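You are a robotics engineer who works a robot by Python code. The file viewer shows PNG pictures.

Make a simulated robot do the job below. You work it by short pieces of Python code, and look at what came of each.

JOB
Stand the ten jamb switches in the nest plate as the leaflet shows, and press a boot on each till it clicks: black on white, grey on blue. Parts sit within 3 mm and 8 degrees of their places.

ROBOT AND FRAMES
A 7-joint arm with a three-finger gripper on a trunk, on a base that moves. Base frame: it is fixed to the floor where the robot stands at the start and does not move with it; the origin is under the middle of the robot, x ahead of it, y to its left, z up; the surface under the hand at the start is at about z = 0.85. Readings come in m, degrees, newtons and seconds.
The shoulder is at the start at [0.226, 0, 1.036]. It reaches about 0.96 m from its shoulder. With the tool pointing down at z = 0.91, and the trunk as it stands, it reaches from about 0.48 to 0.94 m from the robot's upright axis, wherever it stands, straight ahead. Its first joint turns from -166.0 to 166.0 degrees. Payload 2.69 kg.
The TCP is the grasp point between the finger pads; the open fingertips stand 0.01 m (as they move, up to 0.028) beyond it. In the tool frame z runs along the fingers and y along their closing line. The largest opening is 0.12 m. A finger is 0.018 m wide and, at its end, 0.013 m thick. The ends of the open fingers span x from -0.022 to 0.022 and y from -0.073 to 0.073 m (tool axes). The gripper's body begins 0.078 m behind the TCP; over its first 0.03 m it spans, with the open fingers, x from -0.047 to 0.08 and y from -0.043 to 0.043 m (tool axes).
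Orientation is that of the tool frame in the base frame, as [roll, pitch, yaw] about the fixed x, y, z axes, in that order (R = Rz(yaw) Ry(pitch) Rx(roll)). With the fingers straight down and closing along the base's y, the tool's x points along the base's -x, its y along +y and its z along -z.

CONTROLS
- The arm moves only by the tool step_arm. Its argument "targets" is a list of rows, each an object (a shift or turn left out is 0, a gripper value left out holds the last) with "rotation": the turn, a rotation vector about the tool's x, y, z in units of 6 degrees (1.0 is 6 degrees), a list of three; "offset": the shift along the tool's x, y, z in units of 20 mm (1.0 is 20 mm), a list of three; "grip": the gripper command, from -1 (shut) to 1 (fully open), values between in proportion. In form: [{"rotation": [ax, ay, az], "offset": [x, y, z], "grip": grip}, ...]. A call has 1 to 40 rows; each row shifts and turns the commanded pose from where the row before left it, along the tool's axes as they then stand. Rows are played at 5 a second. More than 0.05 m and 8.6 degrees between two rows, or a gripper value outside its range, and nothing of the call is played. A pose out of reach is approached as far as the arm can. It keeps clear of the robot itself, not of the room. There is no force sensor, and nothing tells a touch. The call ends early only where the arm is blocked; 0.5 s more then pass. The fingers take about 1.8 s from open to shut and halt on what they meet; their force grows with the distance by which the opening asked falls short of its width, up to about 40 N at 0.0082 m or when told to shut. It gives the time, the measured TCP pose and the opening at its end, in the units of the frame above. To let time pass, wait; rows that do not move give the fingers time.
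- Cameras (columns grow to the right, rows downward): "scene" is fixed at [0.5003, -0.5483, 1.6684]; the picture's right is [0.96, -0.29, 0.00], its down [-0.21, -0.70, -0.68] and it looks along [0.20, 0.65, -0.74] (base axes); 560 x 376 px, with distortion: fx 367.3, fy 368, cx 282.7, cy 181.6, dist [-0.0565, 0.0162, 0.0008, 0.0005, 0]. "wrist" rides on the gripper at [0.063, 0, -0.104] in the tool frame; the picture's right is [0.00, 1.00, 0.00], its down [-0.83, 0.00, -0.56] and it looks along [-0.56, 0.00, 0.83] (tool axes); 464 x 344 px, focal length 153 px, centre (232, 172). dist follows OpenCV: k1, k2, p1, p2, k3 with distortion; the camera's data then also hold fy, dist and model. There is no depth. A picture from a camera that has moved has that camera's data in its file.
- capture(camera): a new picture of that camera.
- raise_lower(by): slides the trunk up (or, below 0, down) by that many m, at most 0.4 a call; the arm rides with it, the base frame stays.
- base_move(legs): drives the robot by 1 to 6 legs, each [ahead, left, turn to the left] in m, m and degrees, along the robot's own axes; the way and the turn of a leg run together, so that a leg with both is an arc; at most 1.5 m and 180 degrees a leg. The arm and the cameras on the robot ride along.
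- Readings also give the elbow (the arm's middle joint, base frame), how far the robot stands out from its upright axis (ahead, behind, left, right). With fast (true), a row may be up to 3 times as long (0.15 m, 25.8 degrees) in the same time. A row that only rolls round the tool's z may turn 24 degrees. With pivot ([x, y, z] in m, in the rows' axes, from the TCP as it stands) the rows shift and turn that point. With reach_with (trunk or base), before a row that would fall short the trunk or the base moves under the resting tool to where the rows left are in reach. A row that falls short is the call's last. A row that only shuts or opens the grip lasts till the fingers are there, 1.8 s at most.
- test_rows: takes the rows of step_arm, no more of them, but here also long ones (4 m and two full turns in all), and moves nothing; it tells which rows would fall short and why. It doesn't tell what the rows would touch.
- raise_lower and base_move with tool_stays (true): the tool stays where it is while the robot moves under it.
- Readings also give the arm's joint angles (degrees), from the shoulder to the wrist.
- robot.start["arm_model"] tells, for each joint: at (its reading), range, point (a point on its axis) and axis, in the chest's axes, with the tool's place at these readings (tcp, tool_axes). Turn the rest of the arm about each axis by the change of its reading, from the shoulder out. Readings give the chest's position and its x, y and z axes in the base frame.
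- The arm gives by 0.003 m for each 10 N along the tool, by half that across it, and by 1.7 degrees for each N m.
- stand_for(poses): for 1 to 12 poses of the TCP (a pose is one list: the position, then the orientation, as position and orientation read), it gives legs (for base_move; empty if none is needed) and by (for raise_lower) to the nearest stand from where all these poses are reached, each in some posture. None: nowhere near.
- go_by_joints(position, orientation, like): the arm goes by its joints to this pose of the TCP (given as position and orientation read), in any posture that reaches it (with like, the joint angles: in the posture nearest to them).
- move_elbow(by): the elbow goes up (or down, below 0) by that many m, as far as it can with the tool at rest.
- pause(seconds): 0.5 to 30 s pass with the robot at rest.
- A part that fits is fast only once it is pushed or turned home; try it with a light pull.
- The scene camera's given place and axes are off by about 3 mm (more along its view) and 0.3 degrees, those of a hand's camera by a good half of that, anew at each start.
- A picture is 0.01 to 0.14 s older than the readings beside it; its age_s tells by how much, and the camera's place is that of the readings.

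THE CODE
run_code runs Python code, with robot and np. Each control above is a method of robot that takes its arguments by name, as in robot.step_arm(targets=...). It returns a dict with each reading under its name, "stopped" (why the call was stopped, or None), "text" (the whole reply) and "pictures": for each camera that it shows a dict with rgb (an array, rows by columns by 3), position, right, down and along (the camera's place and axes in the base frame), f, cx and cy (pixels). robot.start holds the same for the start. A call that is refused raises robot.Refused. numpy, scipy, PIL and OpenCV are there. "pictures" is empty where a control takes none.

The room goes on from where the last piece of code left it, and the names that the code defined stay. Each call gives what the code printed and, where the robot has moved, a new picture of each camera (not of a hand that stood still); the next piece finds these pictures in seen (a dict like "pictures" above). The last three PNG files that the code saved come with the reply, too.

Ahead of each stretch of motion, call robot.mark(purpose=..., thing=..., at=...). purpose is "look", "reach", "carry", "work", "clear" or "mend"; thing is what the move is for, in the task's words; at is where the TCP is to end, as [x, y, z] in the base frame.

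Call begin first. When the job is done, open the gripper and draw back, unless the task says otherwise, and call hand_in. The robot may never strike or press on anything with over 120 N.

Request:
begin()

```text
The code runs in /workdir/runs/start0.
clock: 0.0
position: [0.5004, -0.1549, 1.1252]
orientation: [179.9, 0.0, -179.9]
width: 0.1202
joint angles: [92.9, 111.0, -48.2, 113.7, -50.3, 115.2, -141.8]
elbow: [0.2325, -0.3297, 1.1901]
trunk travel left (down, up): [-0.613, 0.0]
robot x, y, heading: [0.0001, 0.001, 0.1]
stands out: [0.553, 0.306, 0.306, 0.405]
chest position: [0.1263, 0.0002, 1.0366]
chest axes: [[1.0, 0.0, 0.0], [0.0, 1.0, 0.0], [0.0, 0.0, 1.0]]
at 0 s; pictures: scene, wrist
```

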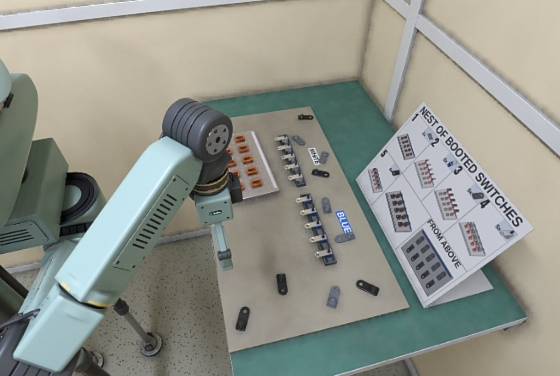

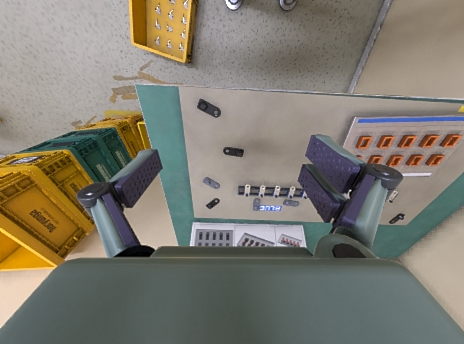

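```python
import numpy as np, cv2
from PIL import Image
print(robot.start.keys())
for k,v in robot.start.items():
    if k!='pictures': print(k,v)
for n,p in robot.start['pictures'].items():
    print(n,{k:v for k,v in p.items() if k!='rgb'})
def crop(p,box,s,name):
    im=Image.fromarray(p['rgb'] if isinstance(p,dict) else p).crop(box)
    im=im.resize((int(im.width*s),int(im.height*s)),Image.LANCZOS); im.save(name)
S0=robot.start['pictures']['scene'];W0=robot.start['pictures']['wrist']
crop(S0,(350,90,545,315),5,'a.png')
crop(S0,(200,95,400,345),5,'b.png')
crop(W0,(170,80,464,260),5,'c.png')
```

```text
dict_keys(['stopped', 'text', 'clock', 'position', 'orientation', 'width', 'joint angles', 'elbow', 'trunk travel left (down, up)', 'robot x, y, heading', 'stands out', 'chest position', 'chest axes', 'pictures', 'arm_model'])
stopped None
text clock: 0.0
position: [0.5004, -0.1549, 1.1252]
orientation: [179.9, 0.0, -179.9]
width: 0.1202
joint angles: [92.9, 111.0, -48.2, 113.7, -50.3, 115.2, -141.8]
elbow: [0.2325, -0.3297, 1.1901]
trunk travel left (down, up): [-0.613, 0.0]
robot x, y, heading: [0.0001, 0.001, 0.1]
stands out: [0.553, 0.306, 0.306, 0.405]
chest position: [0.1263, 0.0002, 1.0366]
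chest axes: [[1.0, 0.0, 0.0], [0.0, 1.0, 0.0], [0.0, 0.0, 1.0]]
clock 0.0
position [0.5004, -0.1549, 1.1252]
orientation [179.9, 0.0, -179.9]
width 0.1202
joint angles [92.9, 111.0, -48.2, 113.7, -50.3, 115.2, -141.8]
elbow [0.2325, -0.3297, 1.1901]
trunk travel left (down, up) [-0.613, 0.0]
robot x, y, heading [0.0001, 0.001, 0.1]
stands out [0.553, 0.306, 0.306, 0.405]
chest position [0.1263, 0.0002, 1.0366]
chest axes [[1.0, 0.0, 0.0], [0.0, 1.0, 0.0], [0.0, 0.0, 1.0]]
arm_model {'at': [92.86, 110.98, -48.25, 113.71, -50.3, 115.16, -141.83], 'range': [[-164.0, 164.0], [-66.0, 124.0], [-147.0, 147.0], [2.0, 147.0], [-164.0, 164.0], [-115.0, 115.0], [-172.0, 172.0]], 'point': [[0.1, 0.0, 0.1], [0.1, 0.0, 0.0], [0.095, -0.1007, 0.0387], [0.1099, -0.3286, 0.1508], [0.2012, -0.2915, 0.2202], [0.3754, -0.1547, 0.3243], [0.3754, -0.1546, 0.2543]], 'axis': [[0.0, 0.0, -1.0], [-0.9988, 0.0499, 0.0], [-0.0466, -0.9326, 0.358], [-0.6518, 0.3, 0.6966], [0.7118, 0.559, 0.4253], [-0.6178, 0.7864, 0.0003], [-0.0001, 0.0003, -1.0]], 'slides': [False, False, False, False, False, False, False], 'tcp': [0.3754, -0.1546, 0.0889], 'tool_axes': [[-1.0, 0.0003, 0.0001], [0.0003, 1.0, 0.0003], [-0.0001, 0.0003, -1.0]]}
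scene {'position': array([ 0.5003, -0.5483,  1.6684]), 'right': array([ 0.9567, -0.291 ,  0.    ]), 'down': array([-0.2143, -0.7045, -0.6766]), 'along': array([ 0.1969,  0.6473, -0.7364]), 'f': 367.3, 'cx': 282.7, 'cy': 181.6, 'fy': 368.0, 'dist': array([-0.0565,  0.0162,  0.0008,  0.0005,  0.    ]), 'model': 'radial', 'age_s': 0.029}
wrist {'position': array([ 0.4383, -0.1551,  1.2283]), 'right': array([-4.6e-03,  1.0e+00, -3.0e-04]), 'down': array([0.831 , 0.004 , 0.5564]), 'along': array([ 0.5564,  0.0022, -0.831 ]), 'f': 152.6, 'cx': 232.0, 'cy': 172.0, 'age_s': 0.031}
at 0 s; pictures: a.png, b.png, c.png
```

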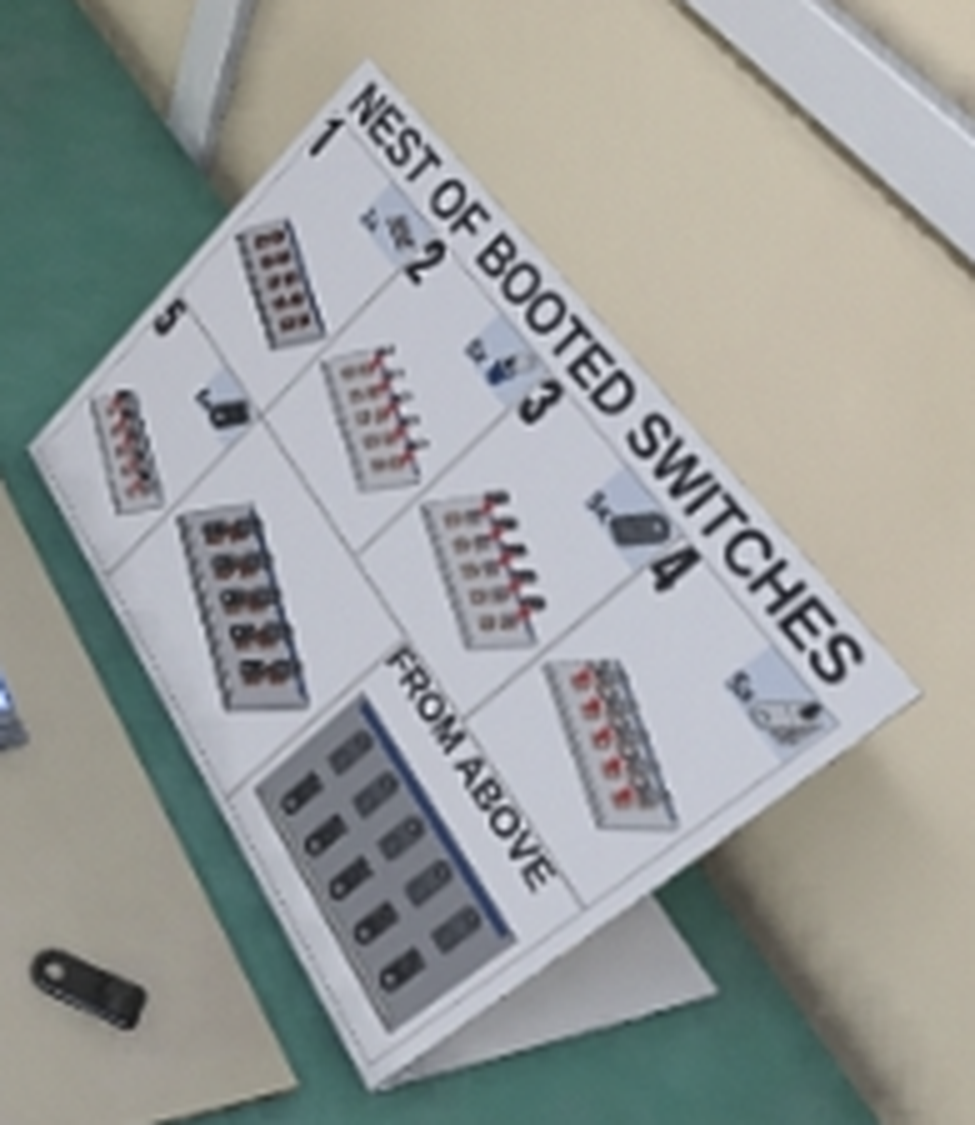

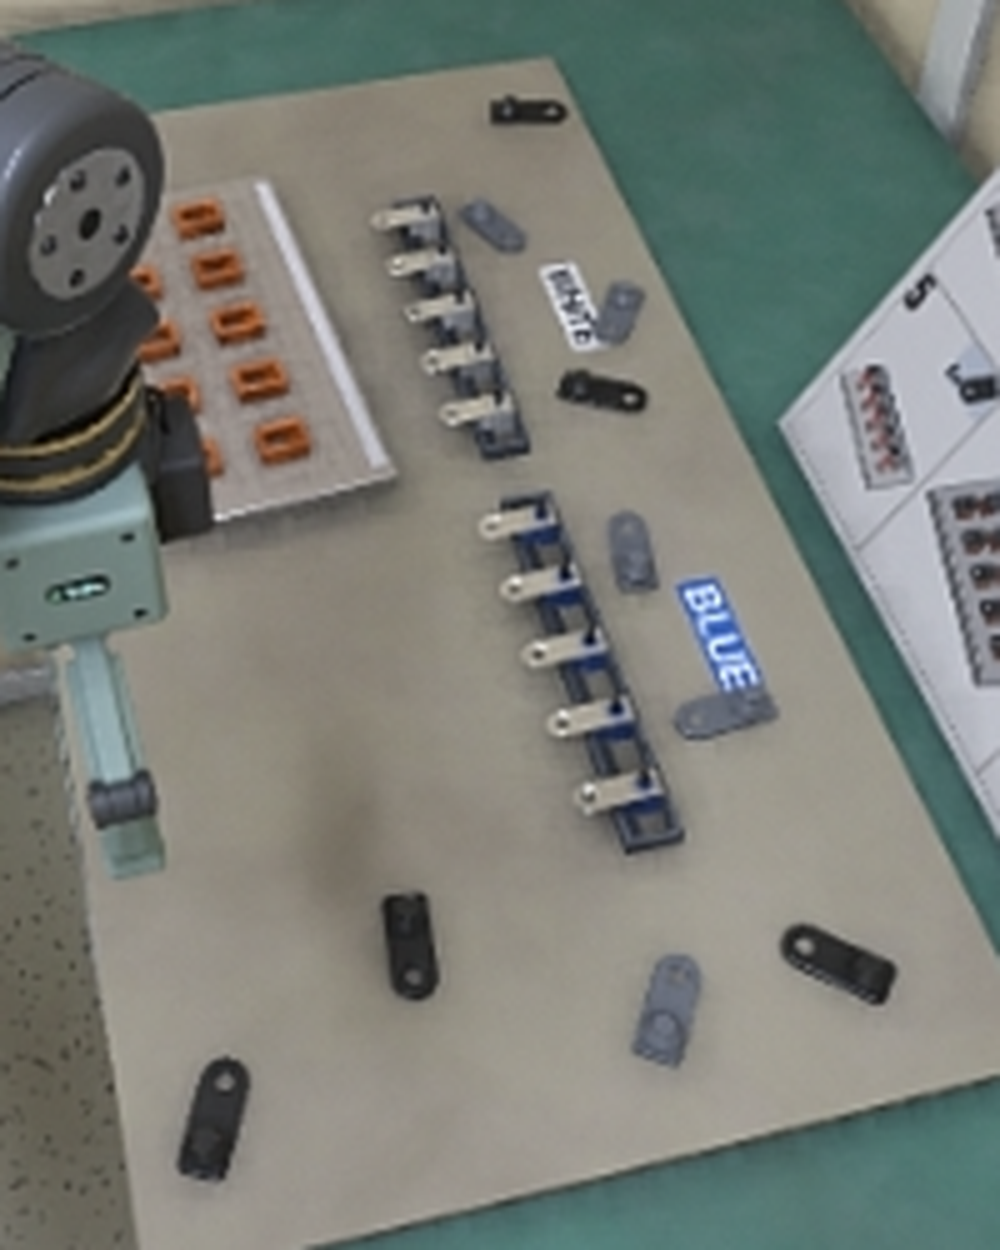

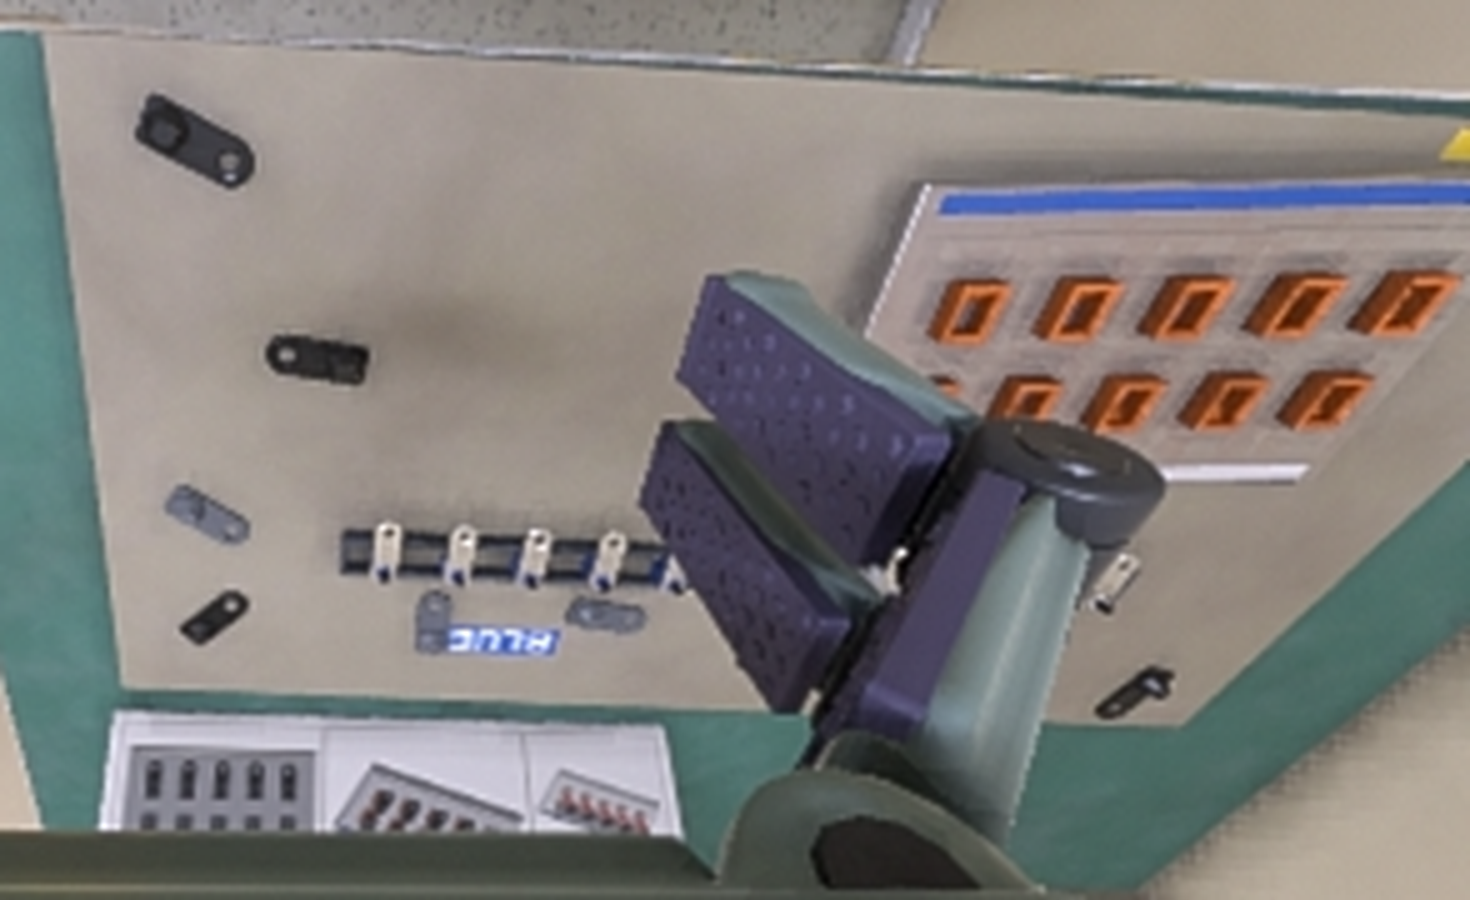

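```python
from scipy.spatial.transform import Rotation as Rot
def proj(p,P):
    P=np.asarray(P,float); d=P-p['position']
    x=d@p['right'];y=d@p['down'];z=d@p['along']
    x=x/z;y=y/z
    if 'dist' in p:
        k1,k2,p1,p2,k3=p['dist'];r2=x*x+y*y;g=1+k1*r2+k2*r2**2+k3*r2**3
        x,y=x*g+2*p1*x*y+p2*(r2+2*x*x), y*g+p1*(r2+2*y*y)+2*p2*x*y
    return np.stack([p['f']*x+p['cx'],p.get('fy',p['f'])*y+p['cy']],-1)
def ray(p,u,v):
    x=(u-p['cx'])/p['f'];y=(v-p['cy'])/p.get('fy',p['f'])
    if 'dist' in p:
        K=np.array([[p['f'],0,p['cx']],[0,p['fy'],p['cy']],[0,0,1]])
        x,y=cv2.undistortPoints(np.array([[[u,v]]],float),K,np.array(p['dist']))[0,0]
    d=x*p['right']+y*p['down']+p['along'];return d/np.linalg.norm(d)
def onz(p,u,v,z):
    d=ray(p,u,v);return p['position']+d*(z-p['position'][2])/d[2]
def tri(obs):
    A=np.zeros((3,3));b=np.zeros(3)
    for p,u,v in obs:
        d=ray(p,u,v);M=np.eye(3)-np.outer(d,d);A+=M;b+=M@p['position']
    X=np.linalg.solve(A,b)
    return X,[np.round(proj(p,X)-[u,v],2) for p,u,v in obs]
def ortho(p,x0,x1,y0,y1,z,res=0.0005,grid=0.02):
    # picture up=+x, left=+y
    xs=np.arange(x1,x0,-res);ys=np.arange(y1,y0,-res)
    X,Y=np.meshgrid(xs,ys,indexing='ij');uv=proj(p,np.stack([X,Y,np.full_like(X,z)],-1)).astype(np.float32)
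    im=cv2.remap(p['rgb'],uv[...,0],uv[...,1],cv2.INTER_CUBIC)
    im=np.ascontiguousarray(im)
    if grid:
        for x in np.arange(np.ceil(x0/grid)*grid,x1,grid):
            r=int(round((x1-x)/res));cv2.line(im,(0,r),(8,r),(255,255,0),1);cv2.putText(im,'%.3f'%x,(10,r+4),0,0.35,(255,255,0),1)
        for y in np.arange(np.ceil(y0/grid)*grid,y1,grid):
            c=int(round((y1-y)/res));cv2.line(im,(c,0),(c,8),(255,255,0),1);cv2.putText(im,'%.2f'%y,(c-16,20),0,0.35,(255,255,0),1)
            for x in np.arange(np.ceil(x0/grid)*grid,x1,grid):
                r=int(round((x1-x)/res));cv2.circle(im,(c,r),1,(255,255,0),-1)
    return im
def save(im,n): Image.fromarray(im).save(n)
cs=[robot.capture(camera='scene')['pictures']['scene'] for i in range(12)]
print(np.std(np.stack([c['rgb'].astype(float) for c in cs]),0).mean())
avg=np.mean([c['rgb'].astype(float) for c in cs],0).astype(np.uint8)
SA=dict(S0);SA['rgb']=avg
src=np.float32([[350+367/5,90+58/5],[350+922/5,90+692/5],[350+373/5,90+1090/5],[350+27/5,90+447/5]])-0.5
H=cv2.getPerspectiveTransform(src,np.float32([[0,0],[1400,0],[1400,1000],[0,1000]]))
save(cv2.warpPerspective(avg,H,(1400,1000),flags=cv2.INTER_LANCZOS4),'a.png')
save(ortho(SA,0.42,0.9,-0.35,0.45,0.85,0.0006,0.05),'b.png')
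save(ortho(W0,0.42,0.9,-0.35,0.45,0.85,0.0006,0.05),'c.png')
```

```text
0.7271420369782037
at 0 s; pictures: a.png, b.png, c.png
```

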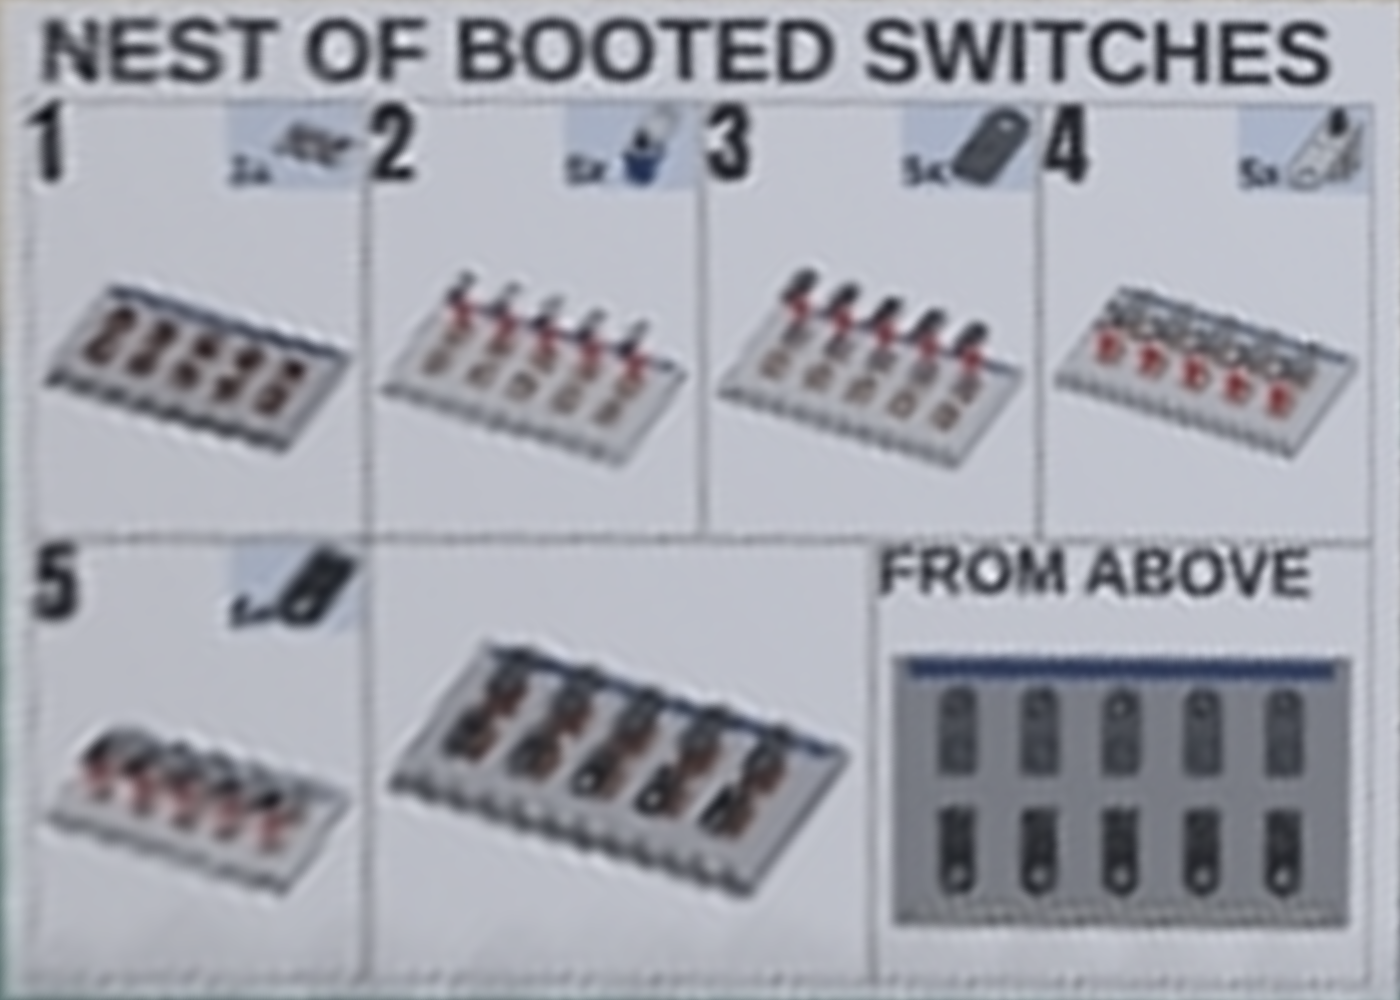

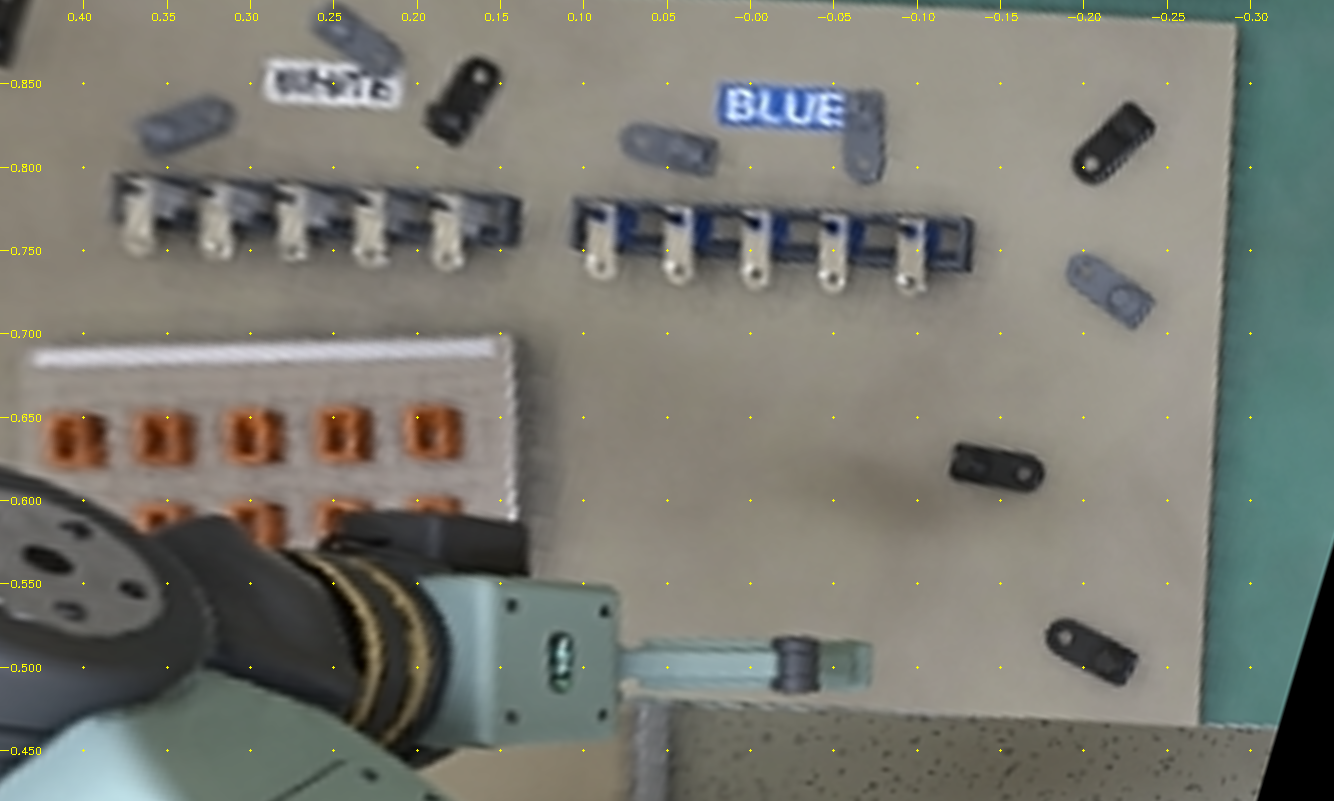

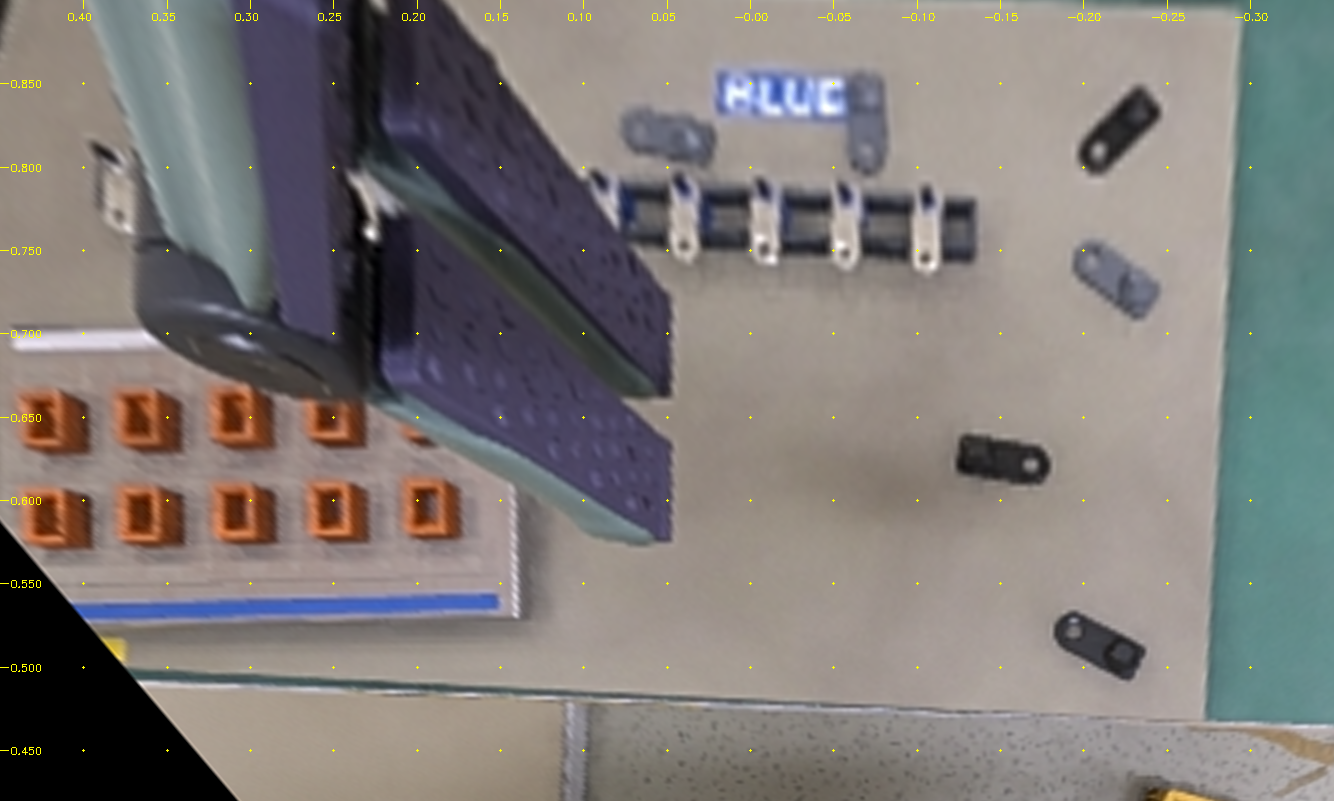

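```python
def gray(im): return cv2.cvtColor(im,cv2.COLOR_RGB2GRAY).astype(np.float32)
def match(pa,pb,x0,x1,y0,y1,z,res=0.0005):
    a=gray(ortho(pa,x0,x1,y0,y1,z,res,0));b=gray(ortho(pb,x0-0.02,x1+0.02,y0-0.02,y1+0.02,z,res,0))
    r=cv2.matchTemplate(b,a,cv2.TM_CCOEFF_NORMED);_,m,_,l=cv2.minMaxLoc(r)
    return np.round([-(l[1]*res-0.02)*1000,-(l[0]*res-0.02)*1000,m],2)
for z in (0.85,0.855,0.86):
    print(z,[match(SA,W0,*b,z) for b in [(0.48,0.54,-0.25,-0.17),(0.595,0.645,-0.19,-0.11),(0.70,0.76,-0.26,-0.18),(0.78,0.85,-0.26,-0.18),(0.82,0.86,-0.05,0.03)]])
save(ortho(SA,0.72,0.98,0.1,0.6,0.853,0.0004,0.02),'a.png')
crop(SA,(265,105,365,275),7,'b.png')
crop(W0,(340,100,464,190),11,'c.png')
print(robot.stand_for.__doc__)
```

```text
0.85 [array([ 3.5 , -4.5 ,  0.98]), array([ 5.  , -3.5 ,  0.98]), array([ 6.  , -3.  ,  0.94]), array([ 7.5 , -4.  ,  0.98]), array([6.5 , 0.5 , 0.75])]
0.855 [array([ 2.5 , -2.  ,  0.98]), array([ 3.  , -1.  ,  0.98]), array([ 3.5 , -0.  ,  0.94]), array([ 4.5 , -1.  ,  0.98]), array([3.5 , 2.  , 0.78])]
0.86 [array([1.5 , 1.  , 0.98]), array([1.5 , 1.5 , 0.98]), array([1.  , 2.5 , 0.94]), array([1.5 , 2.  , 0.98]), array([-0.  ,  3.  ,  0.78])]
None
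at 0 s; pictures: a.png, b.png, c.png
```

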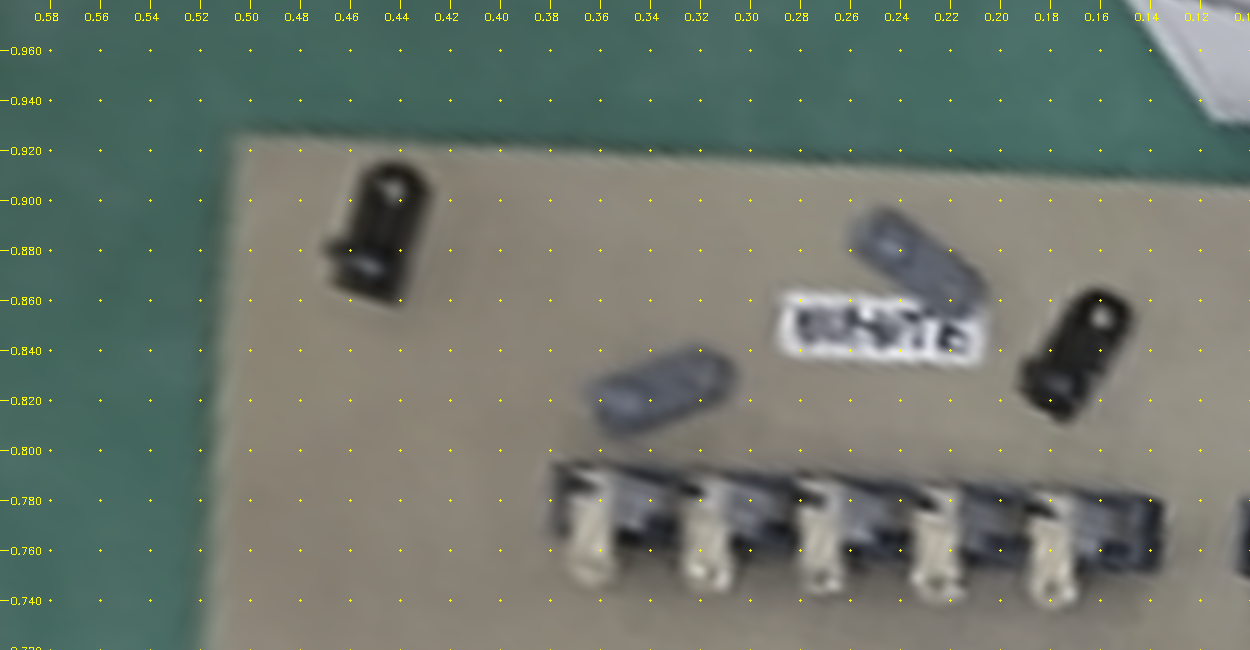

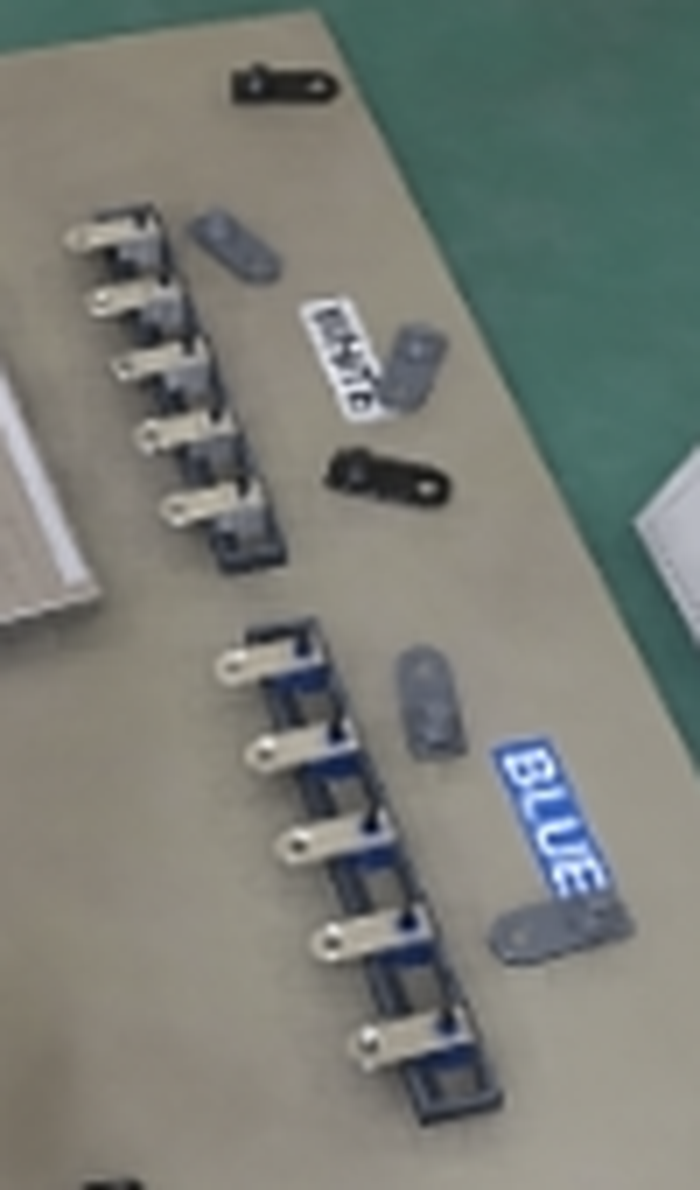

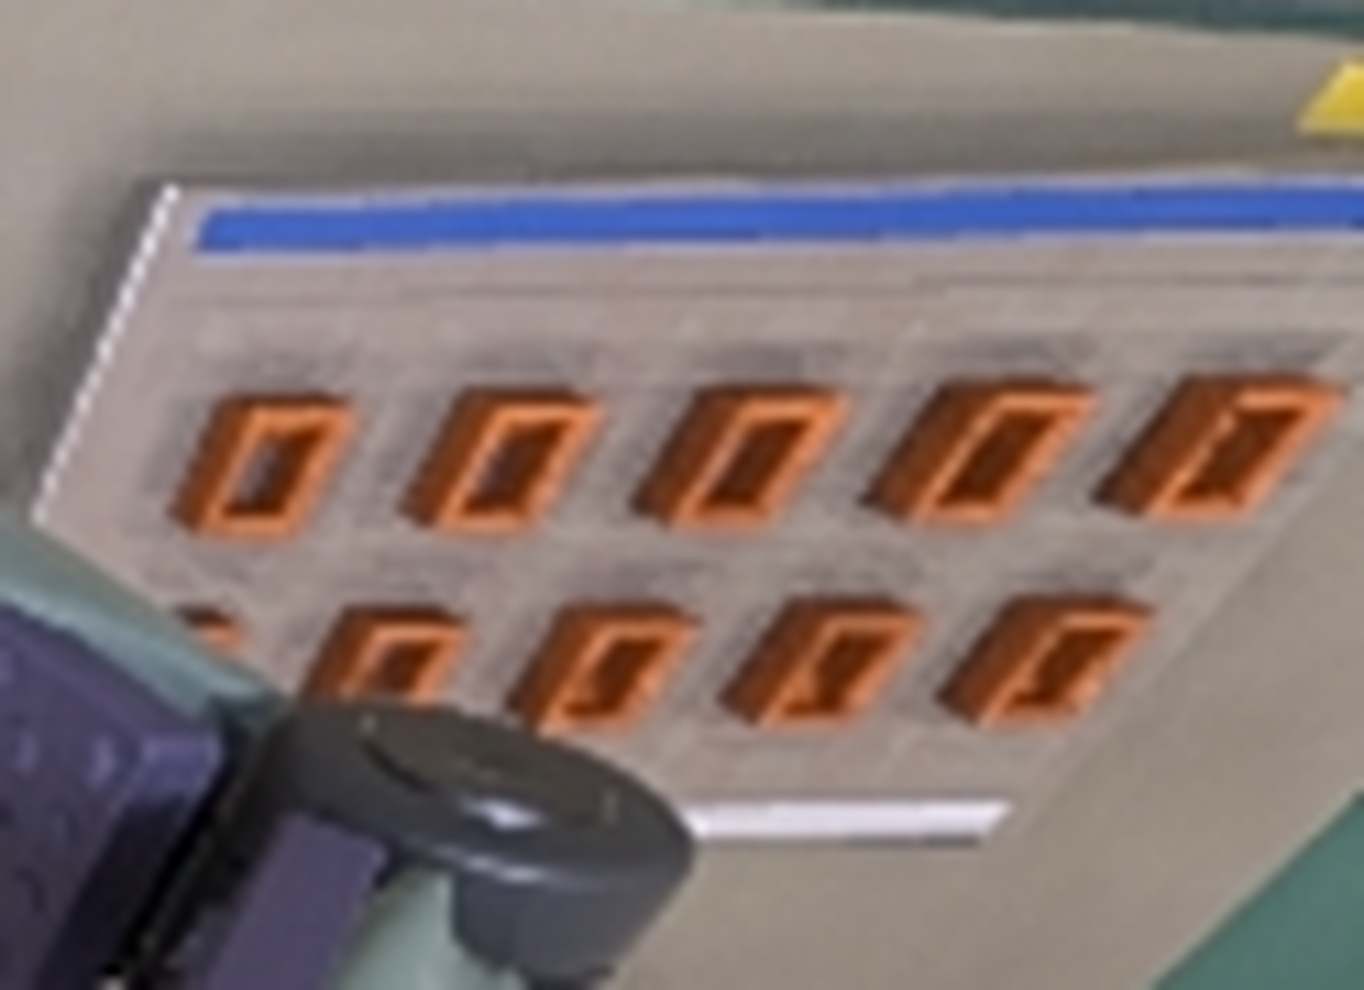

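```python
print(onz(S0,170,238,0),onz(S0,10,272,0),onz(S0,150,345,0), onz(S0,524,318,0.85),onz(S0,423,308,0.85),onz(S0,356,175,0.85))
print('leaflet top', tri([(S0,423,308),(W0,192.6,222)]))
poses=[[0.888,0.447,0.88,180,0,-15],[0.814,-0.218,0.88,180,0,137],[0.51,-0.205,0.88,180,0,62],[0.575,0.17,0.96,180,0,180],[0.575,0.37,0.96,180,0,180],[0.875,0.233,0.95,180,0,50],[0.824,0.336,0.95,180,0,110],[0.888,0.447,0.96,180,0,-15]]
r=robot.stand_for(poses=poses);print(r['text'])
def Ryaw(yaw): return Rot.from_euler('xyz',[180,0,yaw],degrees=True)
def mkrows(P0,R0,seq):
    rows=[];P=np.array(P0,float);R=R0
    for p,Rn,g in seq:
        p=np.array(p,float)
        row={'offset':[float(v) for v in R.inv().apply(p-P)/0.02],'rotation':[float(v) for v in np.degrees((R.inv()*Rn).as_rotvec())/6]}
        if g is not None: row['grip']=float(g)
        rows.append(row);P=p;R=Rn
    return rows
P0=np.array(robot.start['position']);R0=Rot.from_euler('xyz',robot.start['orientation'],degrees=True)
for sh in ([0.04,0.14,0],[0.06,0.14,0]):
    sh=np.array(sh)
    seq=[((0.76,-0.11,0.96),180),((0.76,-0.11,0.89),180),((0.575,0.17,0.96),180),((0.575,0.37,0.9),180),((0.7,0.37,0.95),90),((0.888,0.447,0.95),-15),((0.888,0.447,0.88),-15),((0.814,-0.218,0.95),137),((0.814,-0.218,0.88),137),((0.51,-0.205,0.95),62)]
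    r=robot.test_rows(targets=mkrows(P0,R0,[(np.array(p)-sh,Ryaw(y),None) for p,y in seq]));print(r['text'])
```

```text
[0.23896957 0.6991109  0.        ] [-5.84572485e-01  7.24204179e-01  2.22044605e-16] [0.09738711 0.15038736 0.        ] [ 1.1269366  -0.39759795  0.85      ] [ 0.91511229 -0.30436056  0.85      ] [0.94334617 0.13175701 0.85      ]
leaflet top (array([ 0.91542764, -0.30345695,  0.85318651]), [array([ 0.29, -0.97]), array([-0.4 , -0.48])])
legs: [[0.225, 0.15, 0.0]]
by: -0.1
every row is in reach
every row is in reach
at 0 s; pictures: scene, wrist
```

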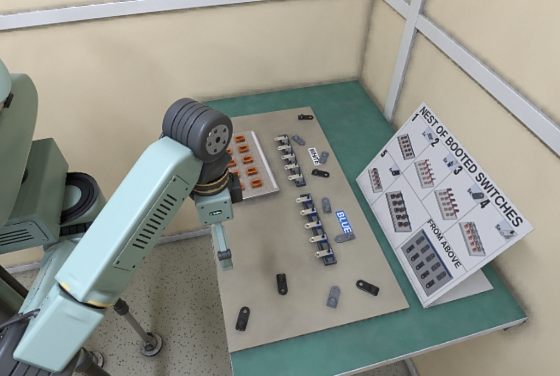

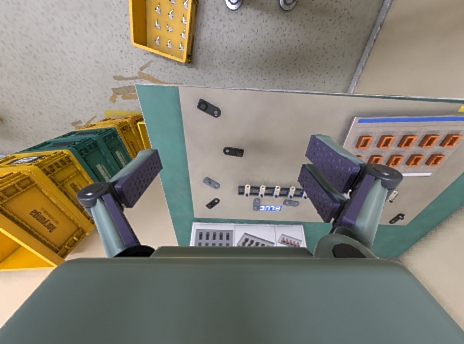

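```python
robot.mark(purpose='reach',thing='blue jamb switch',at=[0.55,-0.015,1.125])
r=robot.base_move(legs=[[0.05,0.14,0]]);print(r['text'])
LOG=[]
def cap():
    r=robot.capture(camera='wrist');w=r['pictures']['wrist']
    w=dict(w)
    for k in ('position','orientation','width'):
        if k in r: w['t_'+k]=np.array(r[k])
    LOG.append(w);return w
W1=cap();print({k:v for k,v in W1.items() if k!='rgb'})
print(robot.capture(camera='wrist')['text'])
```

```text
clock: 1.6
position: [0.5532, -0.0123, 1.1263]
orientation: [-180.0, 0.0, -179.9]
width: 0.1202
joint angles: [92.8, 111.0, -48.3, 113.7, -50.3, 115.2, -141.8]
elbow: [0.2869, -0.1881, 1.1865]
trunk travel left (down, up): [-0.613, 0.0]
robot x, y, heading: [0.0511, 0.1425, -0.4]
stands out: [0.553, 0.306, 0.306, 0.403]
chest position: [0.1769, 0.142, 1.0369]
chest axes: [[1.0, 0.0001, -0.0002], [-0.0001, 1.0, -0.0016], [0.0002, 0.0016, 1.0]]
{'position': array([ 0.4902, -0.011 ,  1.2298]), 'right': array([-0.0044,  1.    , -0.0022]), 'down': array([0.8315, 0.0049, 0.5555]), 'along': array([ 5.555e-01,  6.000e-04, -8.315e-01]), 'f': 152.6, 'cx': 232.0, 'cy': 172.0, 'age_s': 0.024}
taken
at 2 s; pictures: scene, wrist
```

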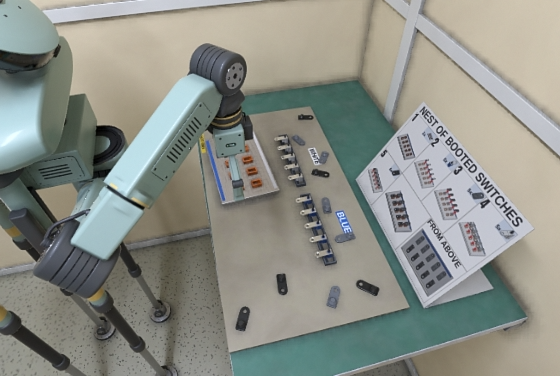

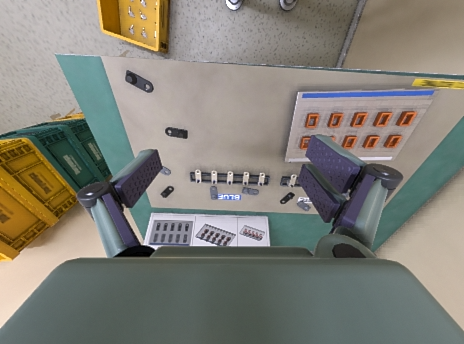

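```python
for i in range(4):
    w=robot.capture(camera='wrist')['pictures']['wrist'];print(w['position'],w['along'],w['right'])
print(seen['wrist']['position'])
def cropg(p,box,s,name=None,step=10):
    a=p['rgb'] if isinstance(p,dict) else p
    x0,y0,x1,y1=[int(b) for b in box]
    im=np.array(Image.fromarray(a).crop((x0,y0,x1,y1)).resize(((x1-x0)*s,(y1-y0)*s),Image.BICUBIC))
    for x in range(-(-x0//step)*step,x1,step):
        c=int((x-x0+0.5)*s);cv2.line(im,(c,0),(c,6),(255,255,0),1);cv2.putText(im,str(x),(c-12,18),0,0.4,(255,255,0),1)
    for y in range(-(-y0//step)*step,y1,step):
        c=int((y-y0+0.5)*s);cv2.line(im,(0,c),(6,c),(255,255,0),1);cv2.putText(im,str(y),(8,c+4),0,0.4,(255,255,0),1)
    if name: save(im,name)
    return im
S1=seen['scene']
for z in (0.875,0.88,0.885):
    print(z,[match(a,b,0.72,0.77,-0.13,0.02,z) for a,b in ((SA,W0),(SA,W1),(W0,W1))])
for z in (0.85,0.853,0.856):
    print(z,[match(a,b,0.82,0.86,-0.04,0.03,z) for a,b in ((SA,W0),(SA,W1),(W0,W1))])
save(np.vstack([ortho(p,0.70,0.80,-0.16,0.12,0.878,0.00025,0.02) for p in (SA,W0,W1)]),'a.png')
save(np.vstack([ortho(p,0.51,0.70,0.10,0.44,0.875,0.0004,0.02) for p in (S1,W1)]),'b.png')
```

```text
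[ 0.4902 -0.011   1.2298] [ 5.555e-01  6.000e-04 -8.315e-01] [-0.0044  1.     -0.0022]
[ 0.4902 -0.011   1.2298] [ 5.555e-01  6.000e-04 -8.315e-01] [-0.0044  1.     -0.0022]
[ 0.4902 -0.011   1.2298] [ 5.555e-01  6.000e-04 -8.315e-01] [-0.0044  1.     -0.0022]
[ 0.4902 -0.011   1.2298] [ 5.555e-01  6.000e-04 -8.315e-01] [-0.0044  1.     -0.0022]
[ 0.4902 -0.011   1.2298]
0.875 [array([-5.5 ,  1.5 ,  0.73]), array([0.5 , 2.  , 0.73]), array([2.  , 0.5 , 0.92])]
0.88 [array([-8.  ,  3.  ,  0.73]), array([-1.5 ,  5.5 ,  0.74]), array([3.  , 2.5 , 0.92])]
0.885 [array([-10.5 ,   4.5 ,   0.72]), array([-3.  ,  9.5 ,  0.74]), array([3.5 , 4.5 , 0.92])]
0.85 [array([6.5 , 0.5 , 0.76]), array([ 7.  , -1.  ,  0.78]), array([ 1.  , -1.5 ,  0.88])]
0.853 [array([4.5 , 1.5 , 0.76]), array([5.5 , 1.  , 0.79]), array([ 1.5 , -0.5 ,  0.88])]
0.856 [array([2.5 , 2.  , 0.77]), array([4. , 3. , 0.8]), array([2.  , 1.  , 0.87])]
at 2 s; pictures: a.png, b.png
```

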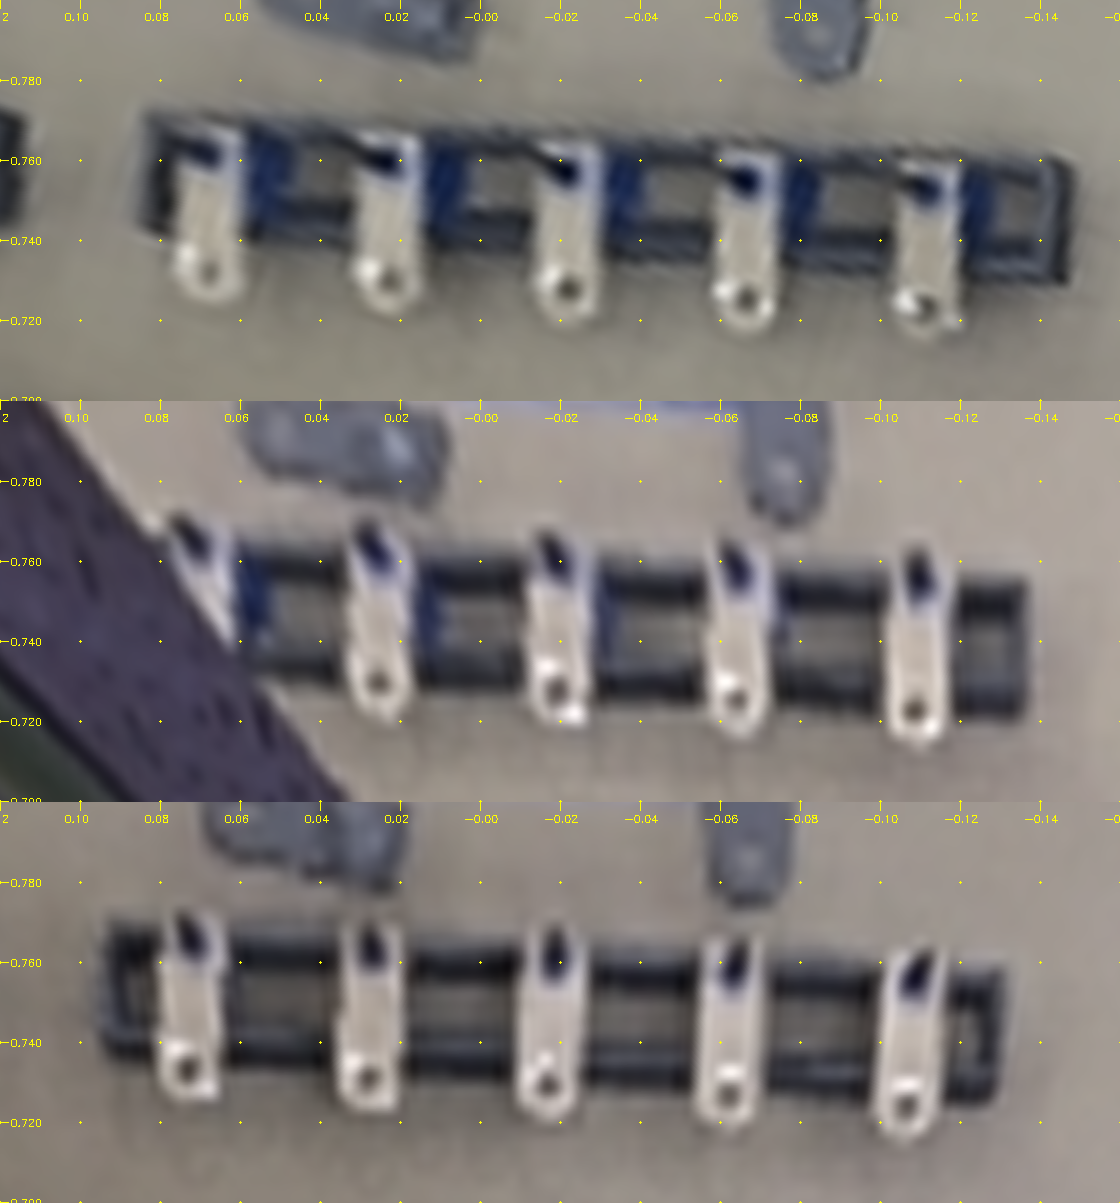

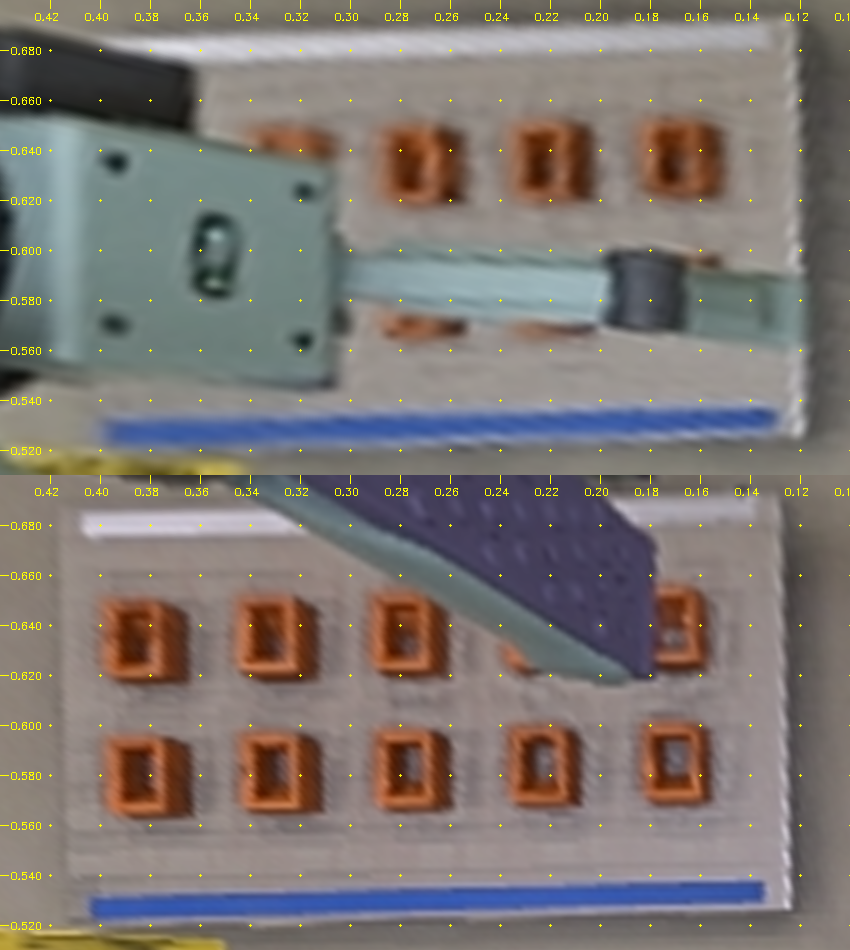

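```python
class St: pass
st=St();st.P=np.array(r['position']);st.R=Rot.from_euler('xyz',r['orientation'],degrees=True);st.yaw=180.1;st.w=0.12
HIST=[]
def gw(w): return float(np.clip(w/0.06-1,-1,1))
def send(seq,**kw):
    # seq: list of (pos,yaw,width or None)
    global last
    for i in range(0,len(seq),40):
        s=seq[i:i+40]
        rows=mkrows(st.P,st.R,[(p,Ryaw(y),None if w is None else gw(w)) for p,y,w in s])
        last=robot.step_arm(targets=rows,**kw)
        st.P=np.array(s[-1][0],float);st.yaw=s[-1][1];st.R=Ryaw(st.yaw)
        for _,_,w in s:
            if w is not None: st.w=w
        m=np.array(last['position']);Rm=Rot.from_euler('xyz',last['orientation'],degrees=True)
        e=np.degrees((Rm*st.R.inv()).as_rotvec())
        HIST.append((st.P.copy(),st.yaw,m,e,last['width'],last['joint angles']))
        print('t',last['clock'],'cmd',np.round(st.P,4),round(st.yaw,1),'err mm',np.round((m-st.P)*1000,1),'deg',np.round(e,2),'w',last['width'],'j',last['joint angles'],'STOP '+str(last['stopped']) if last['stopped'] else '')
        if last['stopped']:
            print(last['text']);raise RuntimeError('stopped')
    return last
def path(wps,yaw1=None,w=None,v=0.04,acc=0.014,blend=0.03,wfrac=0.0,yspan=(0,1),P0=None,yaw0=None,dyaw=8.2):
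    # polyline with rounded corners, eased speed; yaw turns within yspan of the way
    P0=st.P if P0 is None else np.array(P0,float);yaw0=st.yaw if yaw0 is None else yaw0
    yaw1=yaw0 if yaw1 is None else yaw1
    pts=[P0]+[np.array(p,float) for p in wps];dense=[pts[0]]
    for i in range(1,len(pts)):
        a=dense[-1];b=pts[i]
        if i<len(pts)-1:
            c=pts[i+1];l1=np.linalg.norm(b-pts[i-1]);l2=np.linalg.norm(c-b)
            r1=min(blend,l1*(0.5 if i>1 else 0.7));r2=min(blend,l2*(0.5 if i<len(pts)-2 else 0.7))
            s=b-(b-pts[i-1])/l1*r1;e=b+(c-b)/l2*r2
            dense+=[a+(s-a)*t for t in np.linspace(0,1,60)[1:]]
            dense+=[(1-t)**2*s+2*t*(1-t)*b+t*t*e for t in np.linspace(0,1,30)[1:]]
        else: dense+=[a+(b-a)*t for t in np.linspace(0,1,60)[1:]]
    D=np.array(dense);s=np.r_[0,np.cumsum(np.linalg.norm(np.diff(D,axis=0),axis=1))];L=max(s[-1],1e-9)
    ss=np.linspace(0,L,600);D=np.stack([np.interp(ss,s,D[:,k]) for k in range(3)],1)
    f=np.clip((ss/L-yspan[0])/(yspan[1]-yspan[0]),0,1);Y=yaw0+(yaw1-yaw0)*f
    ds=L/599;sm=(ss[1:]+ss[:-1])/2
    vv=np.minimum(v,np.sqrt(2*acc*np.minimum(sm,L-sm)+(0.3*acc)**2))
    dt=np.maximum(ds/vv,np.abs(np.diff(Y))/dyaw);T=np.r_[0,np.cumsum(dt)];n=max(1,int(np.ceil(T[-1])))
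    out=[]
    for k in range(1,n+1):
        t=T[-1]*k/n;p=np.array([np.interp(t,T,D[:,j]) for j in range(3)])
        out.append((p,float(np.interp(t,T,Y)),w if (w is not None and np.interp(t,T,ss)/L>=wfrac) else None))
    return out
def cap(tag=''):
    ws=[robot.capture(camera='wrist')['pictures']['wrist'] for i in range(3)]
    w=dict(ws[0]);w['rgb']=np.mean([x['rgb'].astype(float) for x in ws],0).round().astype(np.uint8)
    w['cmdP']=st.P.copy();w['yaw']=st.yaw;w['mP']=np.array(last['position']);w['mO']=np.array(last['orientation']);w['width']=last['width'];w['tag']=tag
    LOG.append(w);return w
def scap():
    ws=[robot.capture(camera='scene')['pictures']['scene'] for i in range(4)]
    w=dict(ws[0]);w['rgb']=np.mean([x['rgb'].astype(float) for x in ws],0).round().astype(np.uint8);return w
robot.mark(purpose='reach',thing='blue jamb switch',at=[0.757,0.070,0.93])
send(path([(0.757,0.070,0.98),(0.757,0.070,0.93)],177.3,0.036,blend=0.05))
W2=cap('hoverB1');S2=scap()
cropg(W2,(140,90,330,260),7,'a.png')
u,v=proj(S2,st.P);cropg(S2,(u-50,v-60,u+50,v+50),10,'b.png')
print({k:v for k,v in W2.items() if k!='rgb'})
```

```text
t 3.9 cmd [0.757 0.07  0.93 ] 177.3 err mm [-2.4 -3.3 -1.5] deg [-0.2   0.11  0.2 ] w 0.0356 j [62.3, 104.3, -82.3, 103.6, -74.4, 94.2, -134.7] 
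{'position': array([0.6931, 0.0707, 1.0299]), 'right': array([ 0.0386,  0.9992, -0.0052]), 'down': array([ 0.8324, -0.0293,  0.5534]), 'along': array([ 0.5528, -0.0257, -0.8329]), 'f': 152.6, 'cx': 232.0, 'cy': 172.0, 'age_s': 0.049, 'cmdP': array([0.757, 0.07 , 0.93 ]), 'yaw': 177.3, 'mP': array([0.7546, 0.0667, 0.9285]), 'mO': array([-1.798e+02, -1.000e-01,  1.775e+02]), 'width': 0.0356, 'tag': 'hoverB1'}
at 4 s; pictures: scene, wrist, a.png, b.png
```

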